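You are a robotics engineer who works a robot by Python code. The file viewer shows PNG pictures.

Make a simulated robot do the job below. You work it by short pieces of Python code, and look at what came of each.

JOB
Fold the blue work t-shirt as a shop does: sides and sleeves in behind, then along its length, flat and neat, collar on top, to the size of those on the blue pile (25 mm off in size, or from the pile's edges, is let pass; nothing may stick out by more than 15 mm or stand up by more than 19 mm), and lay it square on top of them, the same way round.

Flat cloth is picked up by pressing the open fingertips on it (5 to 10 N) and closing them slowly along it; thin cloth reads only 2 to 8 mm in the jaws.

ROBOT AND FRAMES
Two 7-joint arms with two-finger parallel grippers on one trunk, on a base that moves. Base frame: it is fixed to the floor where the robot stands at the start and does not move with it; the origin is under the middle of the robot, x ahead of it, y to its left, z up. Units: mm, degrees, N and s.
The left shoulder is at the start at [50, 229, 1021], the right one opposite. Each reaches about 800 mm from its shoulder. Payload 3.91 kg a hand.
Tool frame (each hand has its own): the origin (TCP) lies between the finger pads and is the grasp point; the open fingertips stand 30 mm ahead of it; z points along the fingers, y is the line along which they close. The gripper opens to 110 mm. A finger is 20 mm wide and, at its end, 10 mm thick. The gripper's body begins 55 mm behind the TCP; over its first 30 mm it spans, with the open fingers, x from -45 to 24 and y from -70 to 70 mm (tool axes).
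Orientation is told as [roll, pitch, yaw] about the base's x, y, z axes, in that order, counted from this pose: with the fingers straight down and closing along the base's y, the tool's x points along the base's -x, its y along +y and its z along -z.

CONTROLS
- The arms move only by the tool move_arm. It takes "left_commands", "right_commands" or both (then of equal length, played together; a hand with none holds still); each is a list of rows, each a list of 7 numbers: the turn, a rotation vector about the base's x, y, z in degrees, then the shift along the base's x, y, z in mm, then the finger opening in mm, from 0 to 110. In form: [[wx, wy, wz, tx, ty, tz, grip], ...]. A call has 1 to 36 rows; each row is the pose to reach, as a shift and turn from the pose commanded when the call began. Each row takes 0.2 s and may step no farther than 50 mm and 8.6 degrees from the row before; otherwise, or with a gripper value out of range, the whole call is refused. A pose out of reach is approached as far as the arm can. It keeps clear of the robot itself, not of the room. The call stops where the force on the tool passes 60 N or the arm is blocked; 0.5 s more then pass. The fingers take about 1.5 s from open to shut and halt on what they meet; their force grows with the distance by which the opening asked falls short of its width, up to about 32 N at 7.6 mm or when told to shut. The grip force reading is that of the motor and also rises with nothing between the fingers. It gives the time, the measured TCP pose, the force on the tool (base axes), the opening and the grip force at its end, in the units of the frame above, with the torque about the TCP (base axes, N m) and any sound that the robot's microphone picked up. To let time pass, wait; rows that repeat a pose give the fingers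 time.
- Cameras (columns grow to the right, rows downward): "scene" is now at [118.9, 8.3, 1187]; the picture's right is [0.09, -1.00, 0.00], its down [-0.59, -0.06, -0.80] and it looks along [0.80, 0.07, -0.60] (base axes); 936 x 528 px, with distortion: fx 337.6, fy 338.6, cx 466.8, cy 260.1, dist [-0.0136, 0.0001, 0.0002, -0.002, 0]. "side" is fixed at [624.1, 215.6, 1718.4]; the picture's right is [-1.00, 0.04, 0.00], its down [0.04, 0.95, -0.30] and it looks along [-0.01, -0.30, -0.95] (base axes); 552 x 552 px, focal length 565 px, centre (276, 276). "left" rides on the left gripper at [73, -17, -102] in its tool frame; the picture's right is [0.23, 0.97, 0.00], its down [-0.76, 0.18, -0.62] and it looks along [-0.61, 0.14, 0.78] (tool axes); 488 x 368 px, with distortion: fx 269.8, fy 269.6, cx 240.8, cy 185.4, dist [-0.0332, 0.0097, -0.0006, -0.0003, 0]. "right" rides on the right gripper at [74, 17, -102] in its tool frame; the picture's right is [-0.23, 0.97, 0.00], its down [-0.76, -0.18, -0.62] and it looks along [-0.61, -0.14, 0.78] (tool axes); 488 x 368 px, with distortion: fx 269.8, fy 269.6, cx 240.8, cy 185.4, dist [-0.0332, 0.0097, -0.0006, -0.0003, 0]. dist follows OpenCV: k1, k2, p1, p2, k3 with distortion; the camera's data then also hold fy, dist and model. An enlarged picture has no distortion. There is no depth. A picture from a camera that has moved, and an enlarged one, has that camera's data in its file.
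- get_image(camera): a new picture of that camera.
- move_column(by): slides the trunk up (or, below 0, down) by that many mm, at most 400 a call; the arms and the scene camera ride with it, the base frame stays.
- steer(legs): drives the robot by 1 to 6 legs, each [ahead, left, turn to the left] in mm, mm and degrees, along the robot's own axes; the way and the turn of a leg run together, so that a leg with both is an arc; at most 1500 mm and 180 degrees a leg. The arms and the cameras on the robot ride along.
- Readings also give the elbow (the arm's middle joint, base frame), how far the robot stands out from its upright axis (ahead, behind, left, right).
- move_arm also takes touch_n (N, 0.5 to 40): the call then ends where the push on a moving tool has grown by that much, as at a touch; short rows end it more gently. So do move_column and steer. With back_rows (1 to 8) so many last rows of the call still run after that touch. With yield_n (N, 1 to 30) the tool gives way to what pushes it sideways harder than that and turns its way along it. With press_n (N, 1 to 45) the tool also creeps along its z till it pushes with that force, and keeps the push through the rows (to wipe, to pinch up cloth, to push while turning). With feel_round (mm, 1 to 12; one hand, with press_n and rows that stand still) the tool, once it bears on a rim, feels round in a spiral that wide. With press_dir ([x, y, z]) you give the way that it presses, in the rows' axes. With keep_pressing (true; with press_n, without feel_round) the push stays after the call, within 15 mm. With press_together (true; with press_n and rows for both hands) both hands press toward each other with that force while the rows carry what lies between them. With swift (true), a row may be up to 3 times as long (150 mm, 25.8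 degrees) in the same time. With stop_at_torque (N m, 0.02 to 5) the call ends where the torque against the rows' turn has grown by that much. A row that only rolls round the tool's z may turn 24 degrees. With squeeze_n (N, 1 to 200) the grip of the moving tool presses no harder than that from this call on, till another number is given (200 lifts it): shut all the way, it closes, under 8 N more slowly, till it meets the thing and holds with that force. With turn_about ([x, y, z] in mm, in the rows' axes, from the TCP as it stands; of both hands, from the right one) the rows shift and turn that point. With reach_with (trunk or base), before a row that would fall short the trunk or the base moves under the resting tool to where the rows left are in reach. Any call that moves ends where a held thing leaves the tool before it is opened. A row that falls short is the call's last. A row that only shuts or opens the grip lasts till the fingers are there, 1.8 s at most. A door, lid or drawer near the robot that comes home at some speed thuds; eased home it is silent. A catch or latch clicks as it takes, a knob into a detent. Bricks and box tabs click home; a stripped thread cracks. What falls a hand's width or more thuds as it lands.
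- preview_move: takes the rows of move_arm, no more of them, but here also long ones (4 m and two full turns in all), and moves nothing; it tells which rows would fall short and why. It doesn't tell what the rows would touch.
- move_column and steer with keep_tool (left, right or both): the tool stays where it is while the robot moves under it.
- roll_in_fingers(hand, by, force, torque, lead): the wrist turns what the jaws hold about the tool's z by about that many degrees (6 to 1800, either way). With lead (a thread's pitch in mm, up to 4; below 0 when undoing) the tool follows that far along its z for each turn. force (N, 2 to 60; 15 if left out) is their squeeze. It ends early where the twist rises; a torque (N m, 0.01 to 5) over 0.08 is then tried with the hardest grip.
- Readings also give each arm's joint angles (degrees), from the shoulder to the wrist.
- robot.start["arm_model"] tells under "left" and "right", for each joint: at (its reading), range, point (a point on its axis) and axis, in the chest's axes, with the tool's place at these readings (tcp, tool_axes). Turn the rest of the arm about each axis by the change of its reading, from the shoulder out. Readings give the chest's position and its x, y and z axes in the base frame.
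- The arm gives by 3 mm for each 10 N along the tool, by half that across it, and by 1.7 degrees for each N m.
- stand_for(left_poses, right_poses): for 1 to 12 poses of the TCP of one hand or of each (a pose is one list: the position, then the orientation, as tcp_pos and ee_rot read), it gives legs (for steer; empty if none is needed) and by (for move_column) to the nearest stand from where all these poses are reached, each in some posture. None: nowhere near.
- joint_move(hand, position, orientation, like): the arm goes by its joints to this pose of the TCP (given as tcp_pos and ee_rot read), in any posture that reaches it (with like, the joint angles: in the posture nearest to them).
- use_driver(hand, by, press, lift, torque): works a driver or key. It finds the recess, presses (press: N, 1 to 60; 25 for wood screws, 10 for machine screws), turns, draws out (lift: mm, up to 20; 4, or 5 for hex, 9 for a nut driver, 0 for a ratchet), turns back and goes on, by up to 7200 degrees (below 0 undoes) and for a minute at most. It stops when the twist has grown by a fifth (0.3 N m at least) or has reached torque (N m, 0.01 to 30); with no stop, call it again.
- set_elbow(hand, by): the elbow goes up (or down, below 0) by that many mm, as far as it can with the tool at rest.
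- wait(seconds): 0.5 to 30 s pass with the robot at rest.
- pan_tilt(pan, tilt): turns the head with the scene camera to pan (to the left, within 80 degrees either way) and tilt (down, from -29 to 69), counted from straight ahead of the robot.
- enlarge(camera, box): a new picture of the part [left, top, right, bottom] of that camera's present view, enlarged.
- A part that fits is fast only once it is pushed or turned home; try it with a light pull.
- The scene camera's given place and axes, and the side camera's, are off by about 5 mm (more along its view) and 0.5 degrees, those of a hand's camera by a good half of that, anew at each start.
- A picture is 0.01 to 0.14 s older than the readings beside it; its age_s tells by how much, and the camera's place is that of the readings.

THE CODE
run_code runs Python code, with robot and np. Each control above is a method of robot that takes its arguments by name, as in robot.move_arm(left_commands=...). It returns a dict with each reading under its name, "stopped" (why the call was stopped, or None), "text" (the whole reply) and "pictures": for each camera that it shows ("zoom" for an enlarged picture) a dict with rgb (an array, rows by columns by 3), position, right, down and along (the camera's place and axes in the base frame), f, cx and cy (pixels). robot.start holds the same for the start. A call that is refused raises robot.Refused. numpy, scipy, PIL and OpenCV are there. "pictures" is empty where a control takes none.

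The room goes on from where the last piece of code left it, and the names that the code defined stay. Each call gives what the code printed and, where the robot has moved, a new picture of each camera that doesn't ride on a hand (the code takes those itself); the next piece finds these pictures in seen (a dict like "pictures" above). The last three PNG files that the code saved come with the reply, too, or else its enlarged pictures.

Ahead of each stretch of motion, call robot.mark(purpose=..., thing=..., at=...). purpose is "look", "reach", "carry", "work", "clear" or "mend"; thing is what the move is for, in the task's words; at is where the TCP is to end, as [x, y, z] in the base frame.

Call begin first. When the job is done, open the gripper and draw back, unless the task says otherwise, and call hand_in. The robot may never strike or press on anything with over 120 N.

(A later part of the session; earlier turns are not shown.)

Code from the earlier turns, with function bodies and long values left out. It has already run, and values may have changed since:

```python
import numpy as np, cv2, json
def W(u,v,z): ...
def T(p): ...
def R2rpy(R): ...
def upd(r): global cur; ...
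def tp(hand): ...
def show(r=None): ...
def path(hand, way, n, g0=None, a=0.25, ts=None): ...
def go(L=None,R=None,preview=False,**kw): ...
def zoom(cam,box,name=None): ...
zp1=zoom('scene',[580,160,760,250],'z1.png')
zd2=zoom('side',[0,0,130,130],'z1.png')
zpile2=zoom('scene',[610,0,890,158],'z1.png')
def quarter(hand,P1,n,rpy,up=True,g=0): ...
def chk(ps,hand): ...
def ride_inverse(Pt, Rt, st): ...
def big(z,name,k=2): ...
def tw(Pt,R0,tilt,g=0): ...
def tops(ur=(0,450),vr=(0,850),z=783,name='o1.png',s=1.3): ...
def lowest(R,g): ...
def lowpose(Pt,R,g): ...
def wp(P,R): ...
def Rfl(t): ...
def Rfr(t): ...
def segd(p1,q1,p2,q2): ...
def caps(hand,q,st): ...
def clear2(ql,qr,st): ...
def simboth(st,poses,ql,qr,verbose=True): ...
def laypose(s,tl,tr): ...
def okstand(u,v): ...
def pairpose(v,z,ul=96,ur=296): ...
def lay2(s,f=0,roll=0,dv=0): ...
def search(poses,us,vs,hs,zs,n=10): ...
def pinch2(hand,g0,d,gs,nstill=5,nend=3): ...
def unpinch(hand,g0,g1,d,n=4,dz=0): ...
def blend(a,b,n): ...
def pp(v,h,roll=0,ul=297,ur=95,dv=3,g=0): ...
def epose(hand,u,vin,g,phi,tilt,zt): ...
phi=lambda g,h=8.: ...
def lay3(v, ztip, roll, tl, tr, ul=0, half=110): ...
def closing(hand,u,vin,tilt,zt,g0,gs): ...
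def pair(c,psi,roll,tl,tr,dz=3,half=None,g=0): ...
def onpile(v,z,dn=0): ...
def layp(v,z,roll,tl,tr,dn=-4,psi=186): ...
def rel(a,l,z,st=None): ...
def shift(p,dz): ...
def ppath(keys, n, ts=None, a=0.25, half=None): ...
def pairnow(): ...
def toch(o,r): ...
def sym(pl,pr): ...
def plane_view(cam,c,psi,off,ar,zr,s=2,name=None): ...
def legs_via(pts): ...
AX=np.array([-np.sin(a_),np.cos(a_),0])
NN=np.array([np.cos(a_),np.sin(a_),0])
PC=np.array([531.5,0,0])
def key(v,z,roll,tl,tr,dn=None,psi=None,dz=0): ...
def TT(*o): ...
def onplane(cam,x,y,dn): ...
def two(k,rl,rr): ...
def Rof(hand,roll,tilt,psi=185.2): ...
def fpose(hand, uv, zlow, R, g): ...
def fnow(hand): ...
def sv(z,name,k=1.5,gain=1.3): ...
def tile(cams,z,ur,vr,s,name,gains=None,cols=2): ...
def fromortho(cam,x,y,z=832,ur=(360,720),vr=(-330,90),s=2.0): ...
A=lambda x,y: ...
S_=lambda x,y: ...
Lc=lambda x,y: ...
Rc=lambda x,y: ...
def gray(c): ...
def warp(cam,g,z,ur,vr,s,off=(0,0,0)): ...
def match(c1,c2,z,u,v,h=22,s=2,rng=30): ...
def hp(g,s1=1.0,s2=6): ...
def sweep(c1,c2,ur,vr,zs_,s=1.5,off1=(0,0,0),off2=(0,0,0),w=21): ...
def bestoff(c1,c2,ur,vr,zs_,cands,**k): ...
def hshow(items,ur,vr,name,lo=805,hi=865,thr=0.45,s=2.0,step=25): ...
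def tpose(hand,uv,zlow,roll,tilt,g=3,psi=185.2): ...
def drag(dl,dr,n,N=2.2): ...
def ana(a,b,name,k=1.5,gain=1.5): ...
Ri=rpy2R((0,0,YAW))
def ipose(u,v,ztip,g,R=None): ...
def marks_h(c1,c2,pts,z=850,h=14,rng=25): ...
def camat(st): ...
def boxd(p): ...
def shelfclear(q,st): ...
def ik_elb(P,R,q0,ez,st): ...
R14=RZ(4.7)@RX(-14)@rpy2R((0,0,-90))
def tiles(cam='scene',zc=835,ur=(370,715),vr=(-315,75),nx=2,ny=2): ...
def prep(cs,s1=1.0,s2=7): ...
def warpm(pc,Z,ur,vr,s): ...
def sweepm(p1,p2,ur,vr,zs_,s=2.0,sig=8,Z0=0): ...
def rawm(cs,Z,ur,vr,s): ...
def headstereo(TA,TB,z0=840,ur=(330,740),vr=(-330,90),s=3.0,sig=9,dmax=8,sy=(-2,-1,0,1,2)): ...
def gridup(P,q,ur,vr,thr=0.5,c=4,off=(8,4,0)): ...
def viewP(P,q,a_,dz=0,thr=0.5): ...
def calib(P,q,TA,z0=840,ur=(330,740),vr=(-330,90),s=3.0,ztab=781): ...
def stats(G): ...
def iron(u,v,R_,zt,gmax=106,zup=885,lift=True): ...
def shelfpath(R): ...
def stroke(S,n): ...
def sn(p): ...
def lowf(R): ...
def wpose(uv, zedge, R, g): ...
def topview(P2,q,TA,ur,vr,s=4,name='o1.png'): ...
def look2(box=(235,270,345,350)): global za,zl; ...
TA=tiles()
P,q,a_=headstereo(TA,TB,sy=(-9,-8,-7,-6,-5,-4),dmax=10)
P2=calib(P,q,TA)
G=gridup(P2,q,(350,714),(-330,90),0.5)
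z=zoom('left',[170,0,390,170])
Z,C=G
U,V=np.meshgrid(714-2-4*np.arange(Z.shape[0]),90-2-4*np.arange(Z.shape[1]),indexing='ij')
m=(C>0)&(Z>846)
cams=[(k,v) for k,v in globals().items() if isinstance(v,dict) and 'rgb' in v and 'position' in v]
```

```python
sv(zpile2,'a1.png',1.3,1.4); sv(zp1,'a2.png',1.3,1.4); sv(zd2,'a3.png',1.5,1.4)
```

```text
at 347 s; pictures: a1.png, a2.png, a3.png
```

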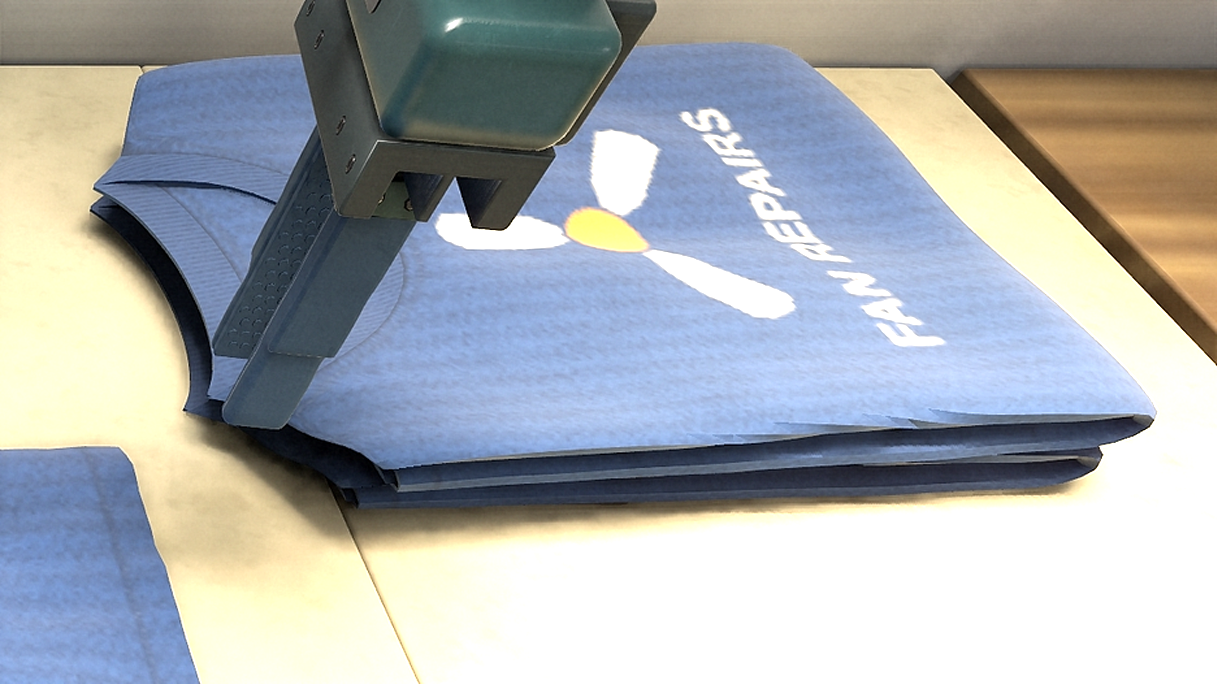

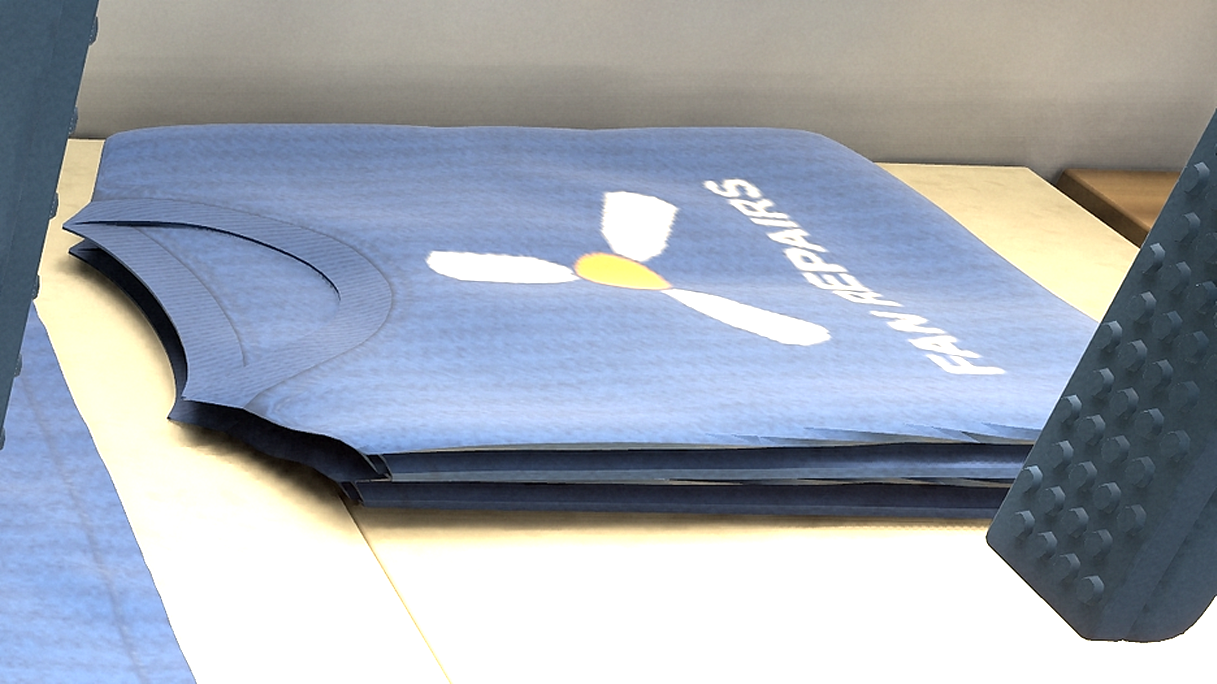

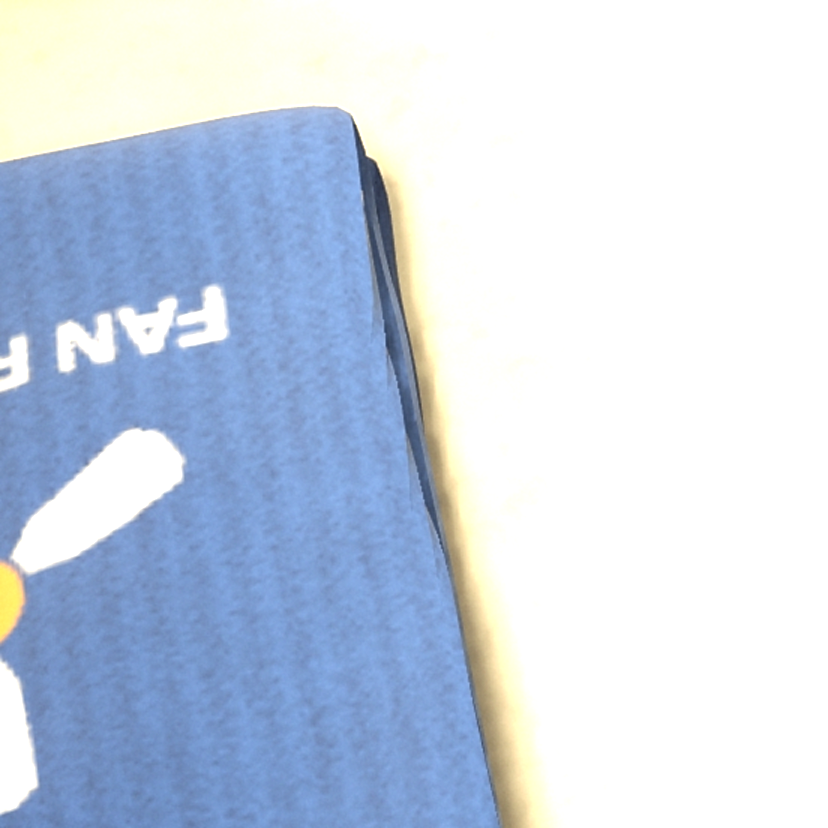

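```python
u,v,R_,zt=(563,-178,Ri,825)
R=path('right',[ipose(u,v,882,3,R_)],13,a=0.25)+iron(u,v,R_,zt,zup=882)
print(len(R),chk(R,'right'),shelfpath(R)); t=go(None,R,preview=True)
print(np.round([r[0] for r in R[:14]]))
```

```text
34 (np.float64(38.4), np.float64(8.7)) (65, array([ 91.,  56., -96.,  65., -87.,  85., -47.]))
every row is in reach
[[ 265. -386.  974.]
 [ 279. -376.  971.]
 [ 303. -359.  966.]
 [ 334. -338.  960.]
 [ 365. -316.  953.]
 [ 396. -294.  947.]
 [ 427. -273.  940.]
 [ 458. -251.  934.]
 [ 489. -229.  927.]
 [ 520. -208.  921.]
 [ 544. -191.  916.]
 [ 558. -181.  913.]
 [ 563. -178.  912.]
 [ 563. -178.  909.]]
at 347 s; pictures: scene, side
```

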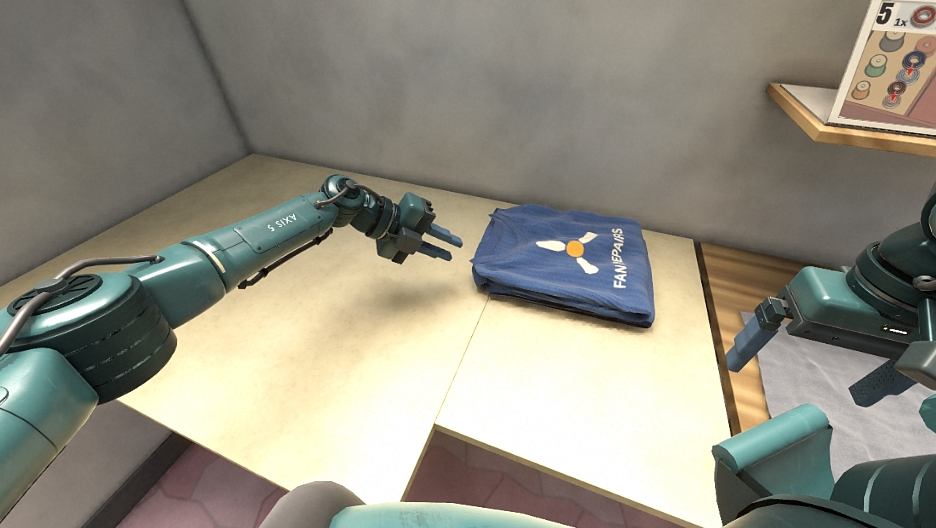

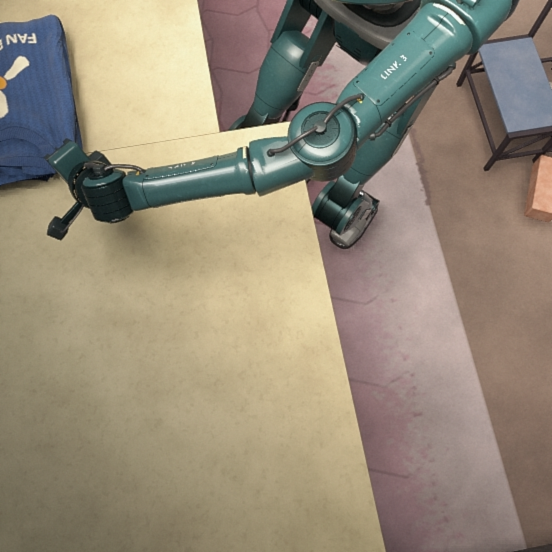

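```python
ok=stroke((563,-178,Ri,825),14); print(ok)
z=zoom('scene',[455,180,675,340]); sv(z,'a1.png',1.4,1.25)
```

```text
35 (np.float64(35.7), np.float64(8.1)) (63, array([ 92.,  56., -96.,  65., -87.,  86., -47.]))
every row is in reach
t 360.9 stopped None stand [-136.3 -168.3   38.7 1118.2]
left tcp [396.7  83.1 886.3] rpy [  51.9   -0.2 -144.3] F [-0.9  0.1  0.4] open 23.9 gf 0.2 elb [  14.  205. 1055.] q [ 78.  -2. -91.  40. -48.  54.  19.]
right tcp [ 562.9 -178.3  912.2] rpy [  0.1   0.1 -85.2] F [-0.  -0.1 -0.2] open 105.6 gf 0.1 elb [ 346. -387. 1108.] q [ 87.  55. -88.  64. -92.  89. -47.]
["right joints allow a turn about the tool's z of: [220.0, -120.0]", 'stops so far: 1']
True
at 361 s; pictures: scene, side, a1.png
```

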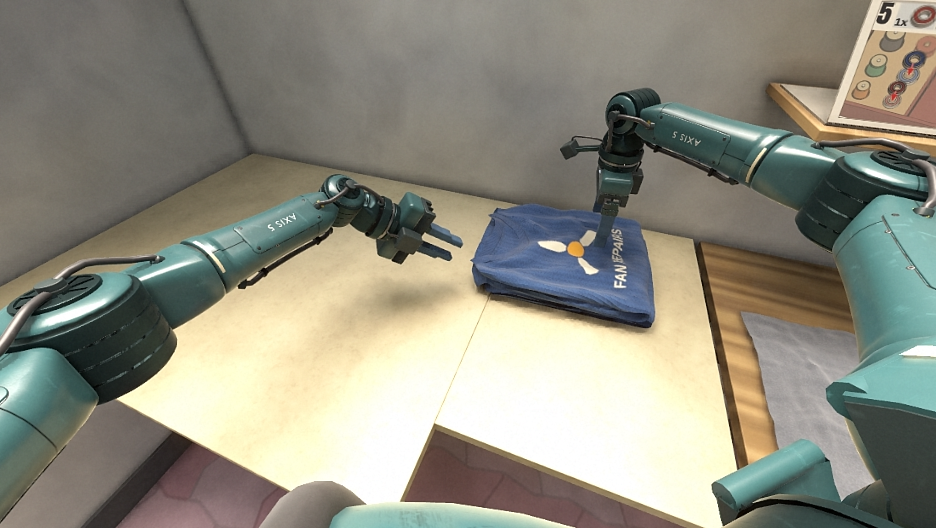

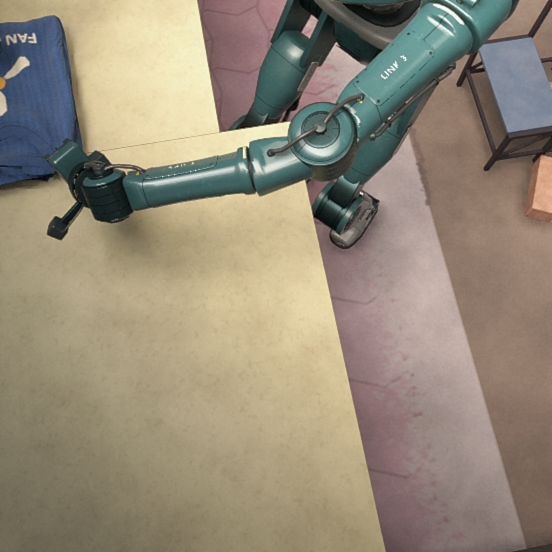

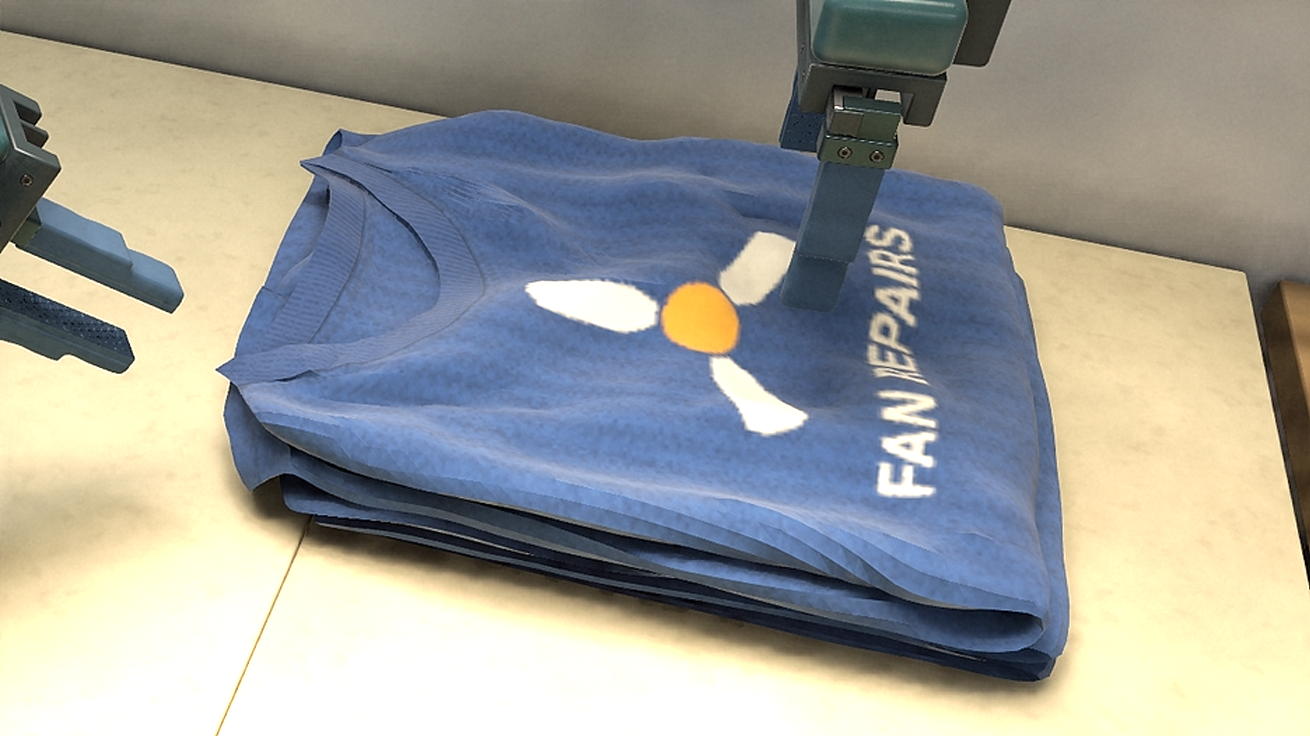

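```python
n=12
R=path('right',[((500,-225,945),Ri,106),((360,-370,985),(0,0,-70),106)],n,a=0.25)
L=path('left',[((300,195,975),(35,0,-140),90)],n,a=0.25)
print(chk(R,'right'),chk(L,'left'),shelfpath(R)); t=go(L,R,preview=True)
if t.count('every row')>=1 and 'short' not in t and shelfpath(R)[0]>40:
    robot.mark(purpose='clear',thing='folded blue work t-shirt on the blue pile',at=[float(x) for x in W(*R[-1][0])])
    go(L,R)
    TA=tiles()
    z=zoom('scene',[455,180,675,340]); sv(z,'a1.png',1.4,1.25)
```

```text
(np.float64(32.7), np.float64(2.4)) (np.float64(19.2), np.float64(1.9)) (63, array([ 94., 107., -82., 123., -84., 101., -54.]))
every row is in reach
t 363.7 stopped None stand [-136.3 -168.3   38.7 1115.7]
left tcp [299.8 195.2 975.3] rpy [  35.1    0.1 -139.9] F [-0.6 -0.   0.1] open 88.3 gf 0.0 elb [ -70.  295. 1156.] q [  99.   21. -102.   68.  -52.   60.   39.]
right tcp [ 360.  -369.9  984.6] rpy [ -0.3   0.2 -70.3] F [-0.1 -0.2  0.1] open 105.6 gf 0.2 elb [ 175. -599. 1115.] q [ 93. 107. -80. 123. -84. 101. -55.]
["left joints allow a turn about the tool's z of: [210.0, -160.0]", "right joints allow a turn about the tool's z of: [220.0, -110.0]", 'stops so far: 1']
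at 364 s; pictures: scene, side, a1.png
```

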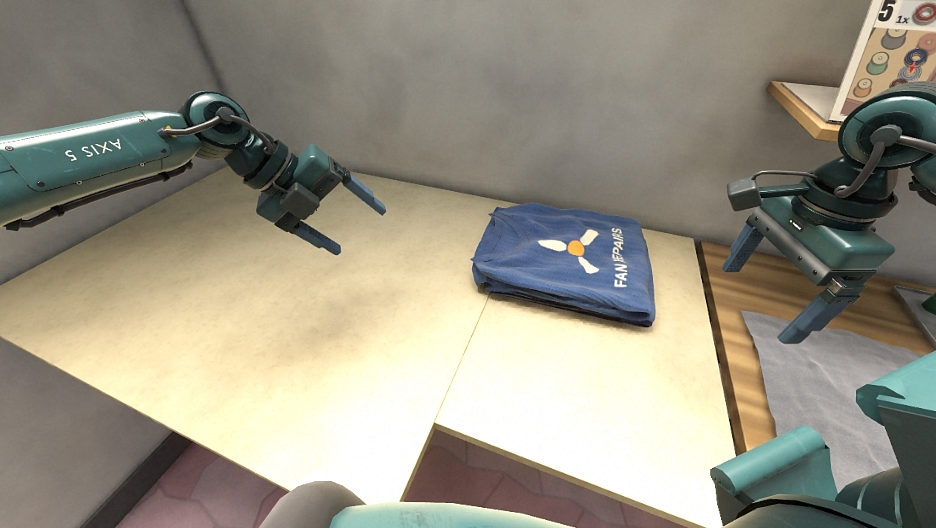

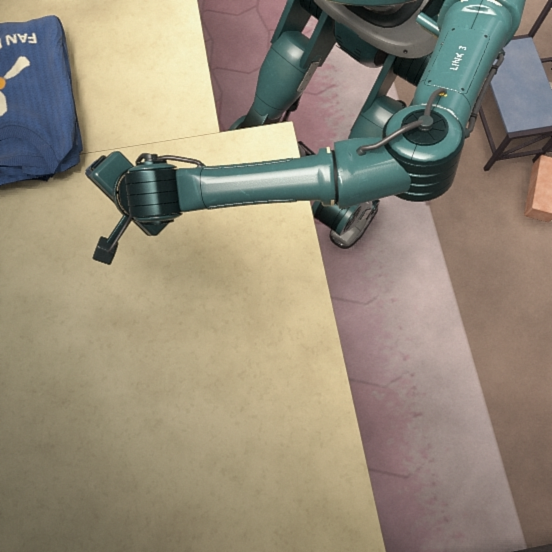

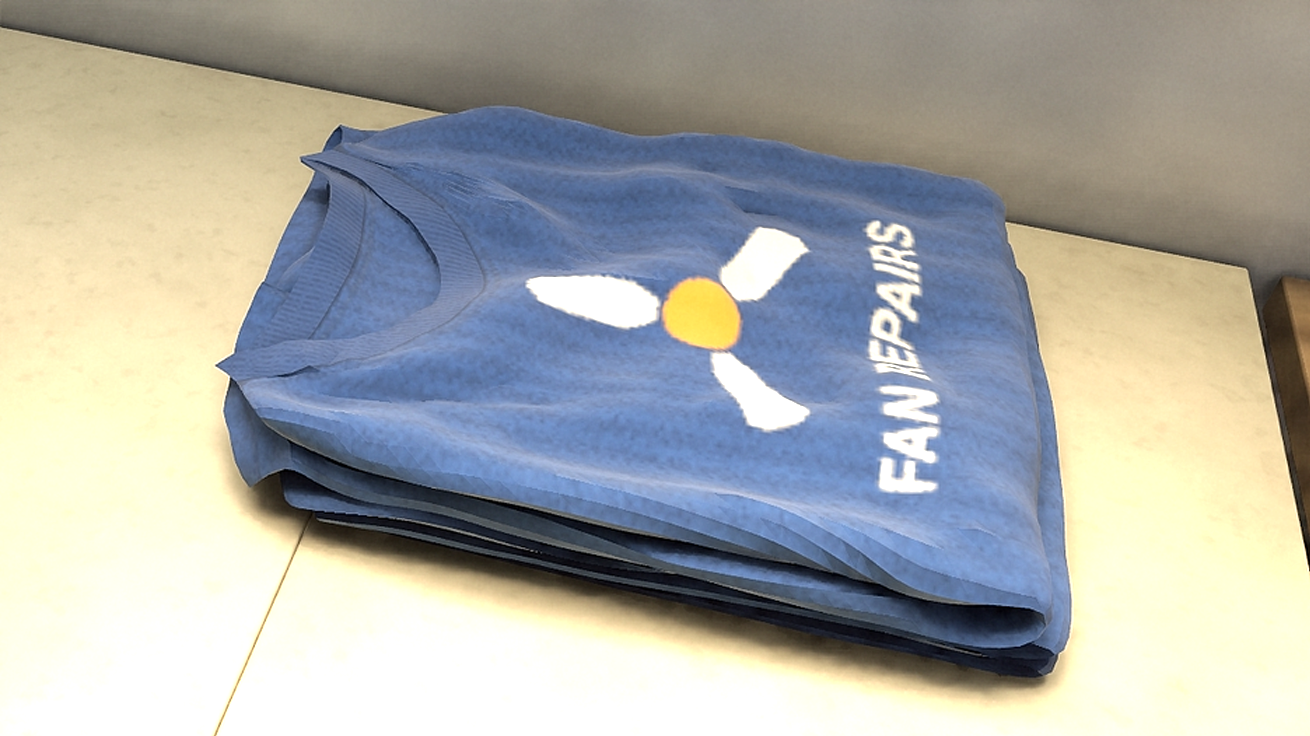

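```python
Gold=G
robot.mark(purpose='look',thing='folded blue work t-shirt (measure its height)',at=[float(x) for x in W(*tp('right'))])
upd(robot.pan_tilt(pan=-56,tilt=42))
TB=tiles()
P,q,a_=headstereo(TA,TB,sy=(-9,-8,-7,-6,-5,-4),dmax=10); P2=calib(P,q,TA); G=gridup(P2,q,(350,714),(-330,90),0.5); stats(G)
hshow([('now',G)],(350,714),(-330,90),'a1.png',lo=815,hi=858,s=2.6,step=20)
z=zoom('side',[0,0,130,200]); sv(z,'a2.png',1.6,1.3)
```

```text
{-9: 0.666, -8: 0.729, -7: 0.769, -6: 0.774, -5: 0.743, -4: 0.684}
calib [ 0.0355 -0.0011 -0.0098] 33064
top z percentiles 5/25/50/75/95/99 [829.8 834.5 837.8 841.4 845.1 847.1]
at 365 s; pictures: scene, side, a1.png, a2.png
```

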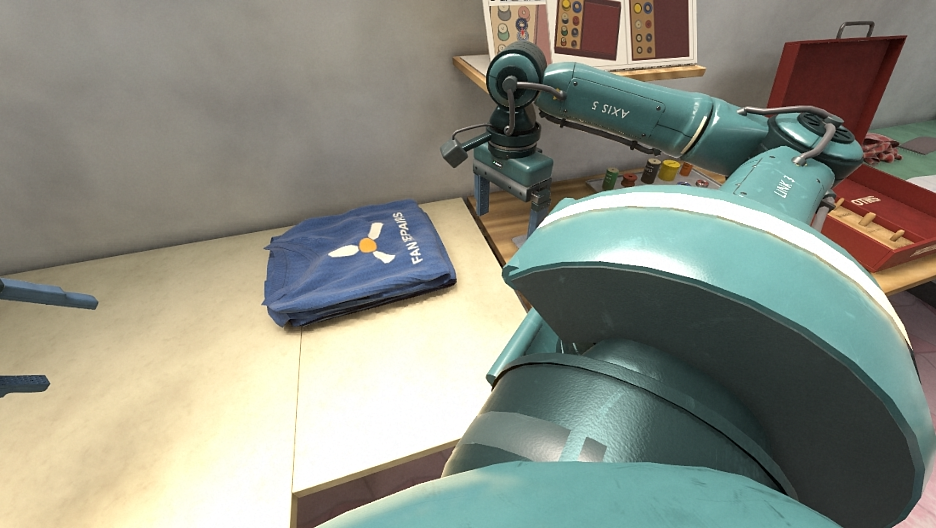

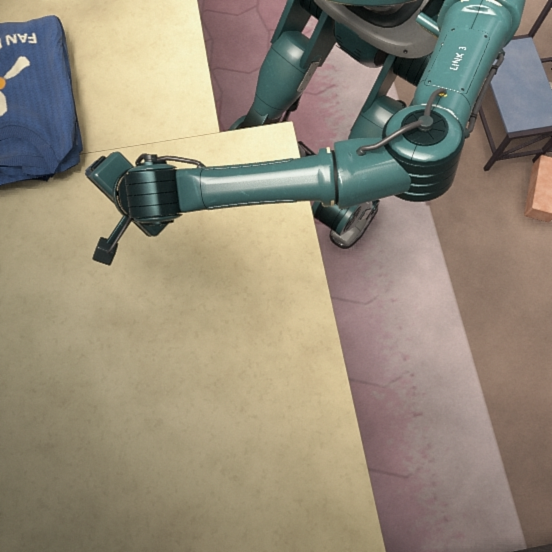

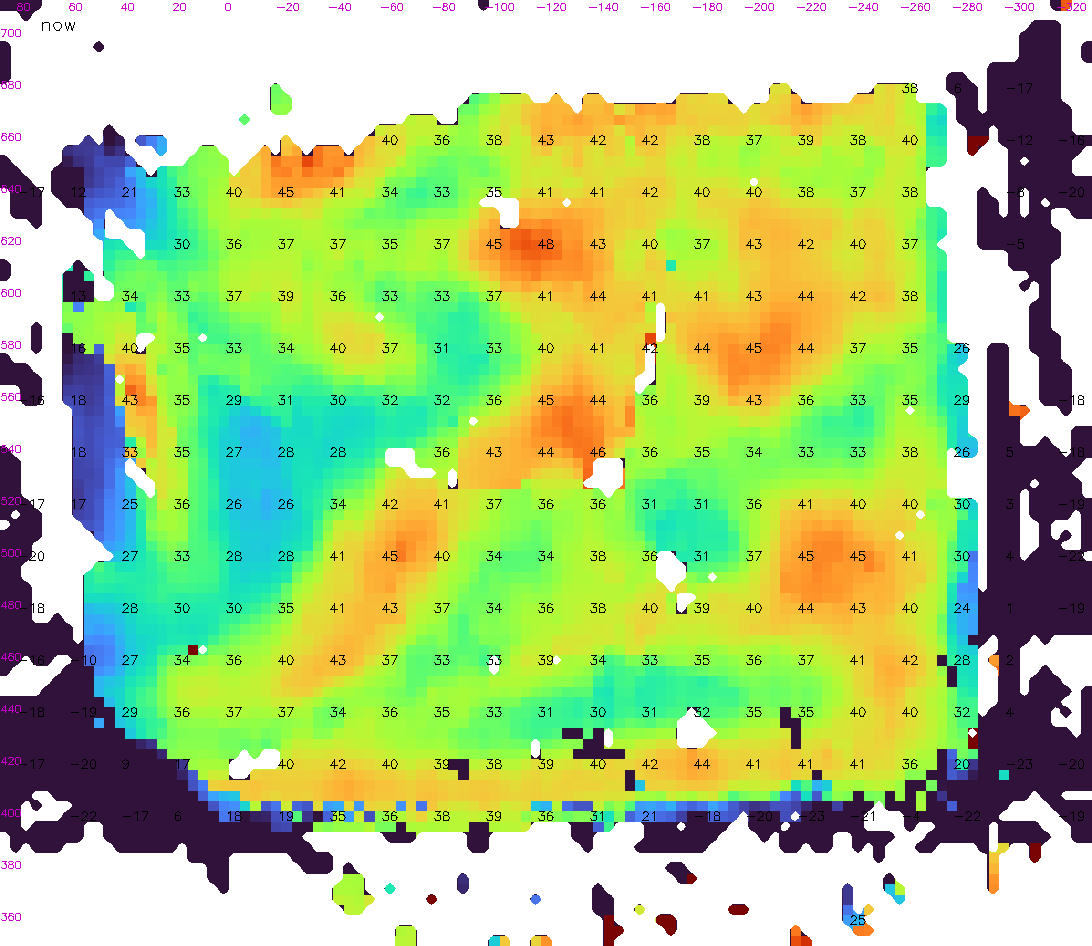

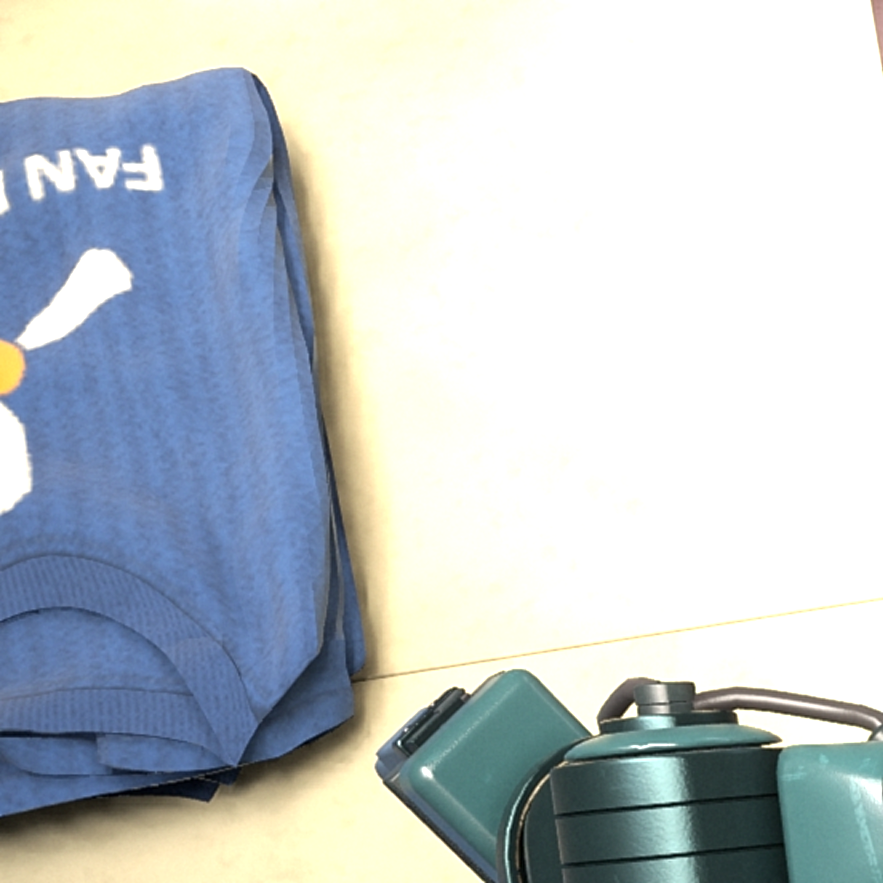

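Request:
hand_in()

```text
Handed in.
```

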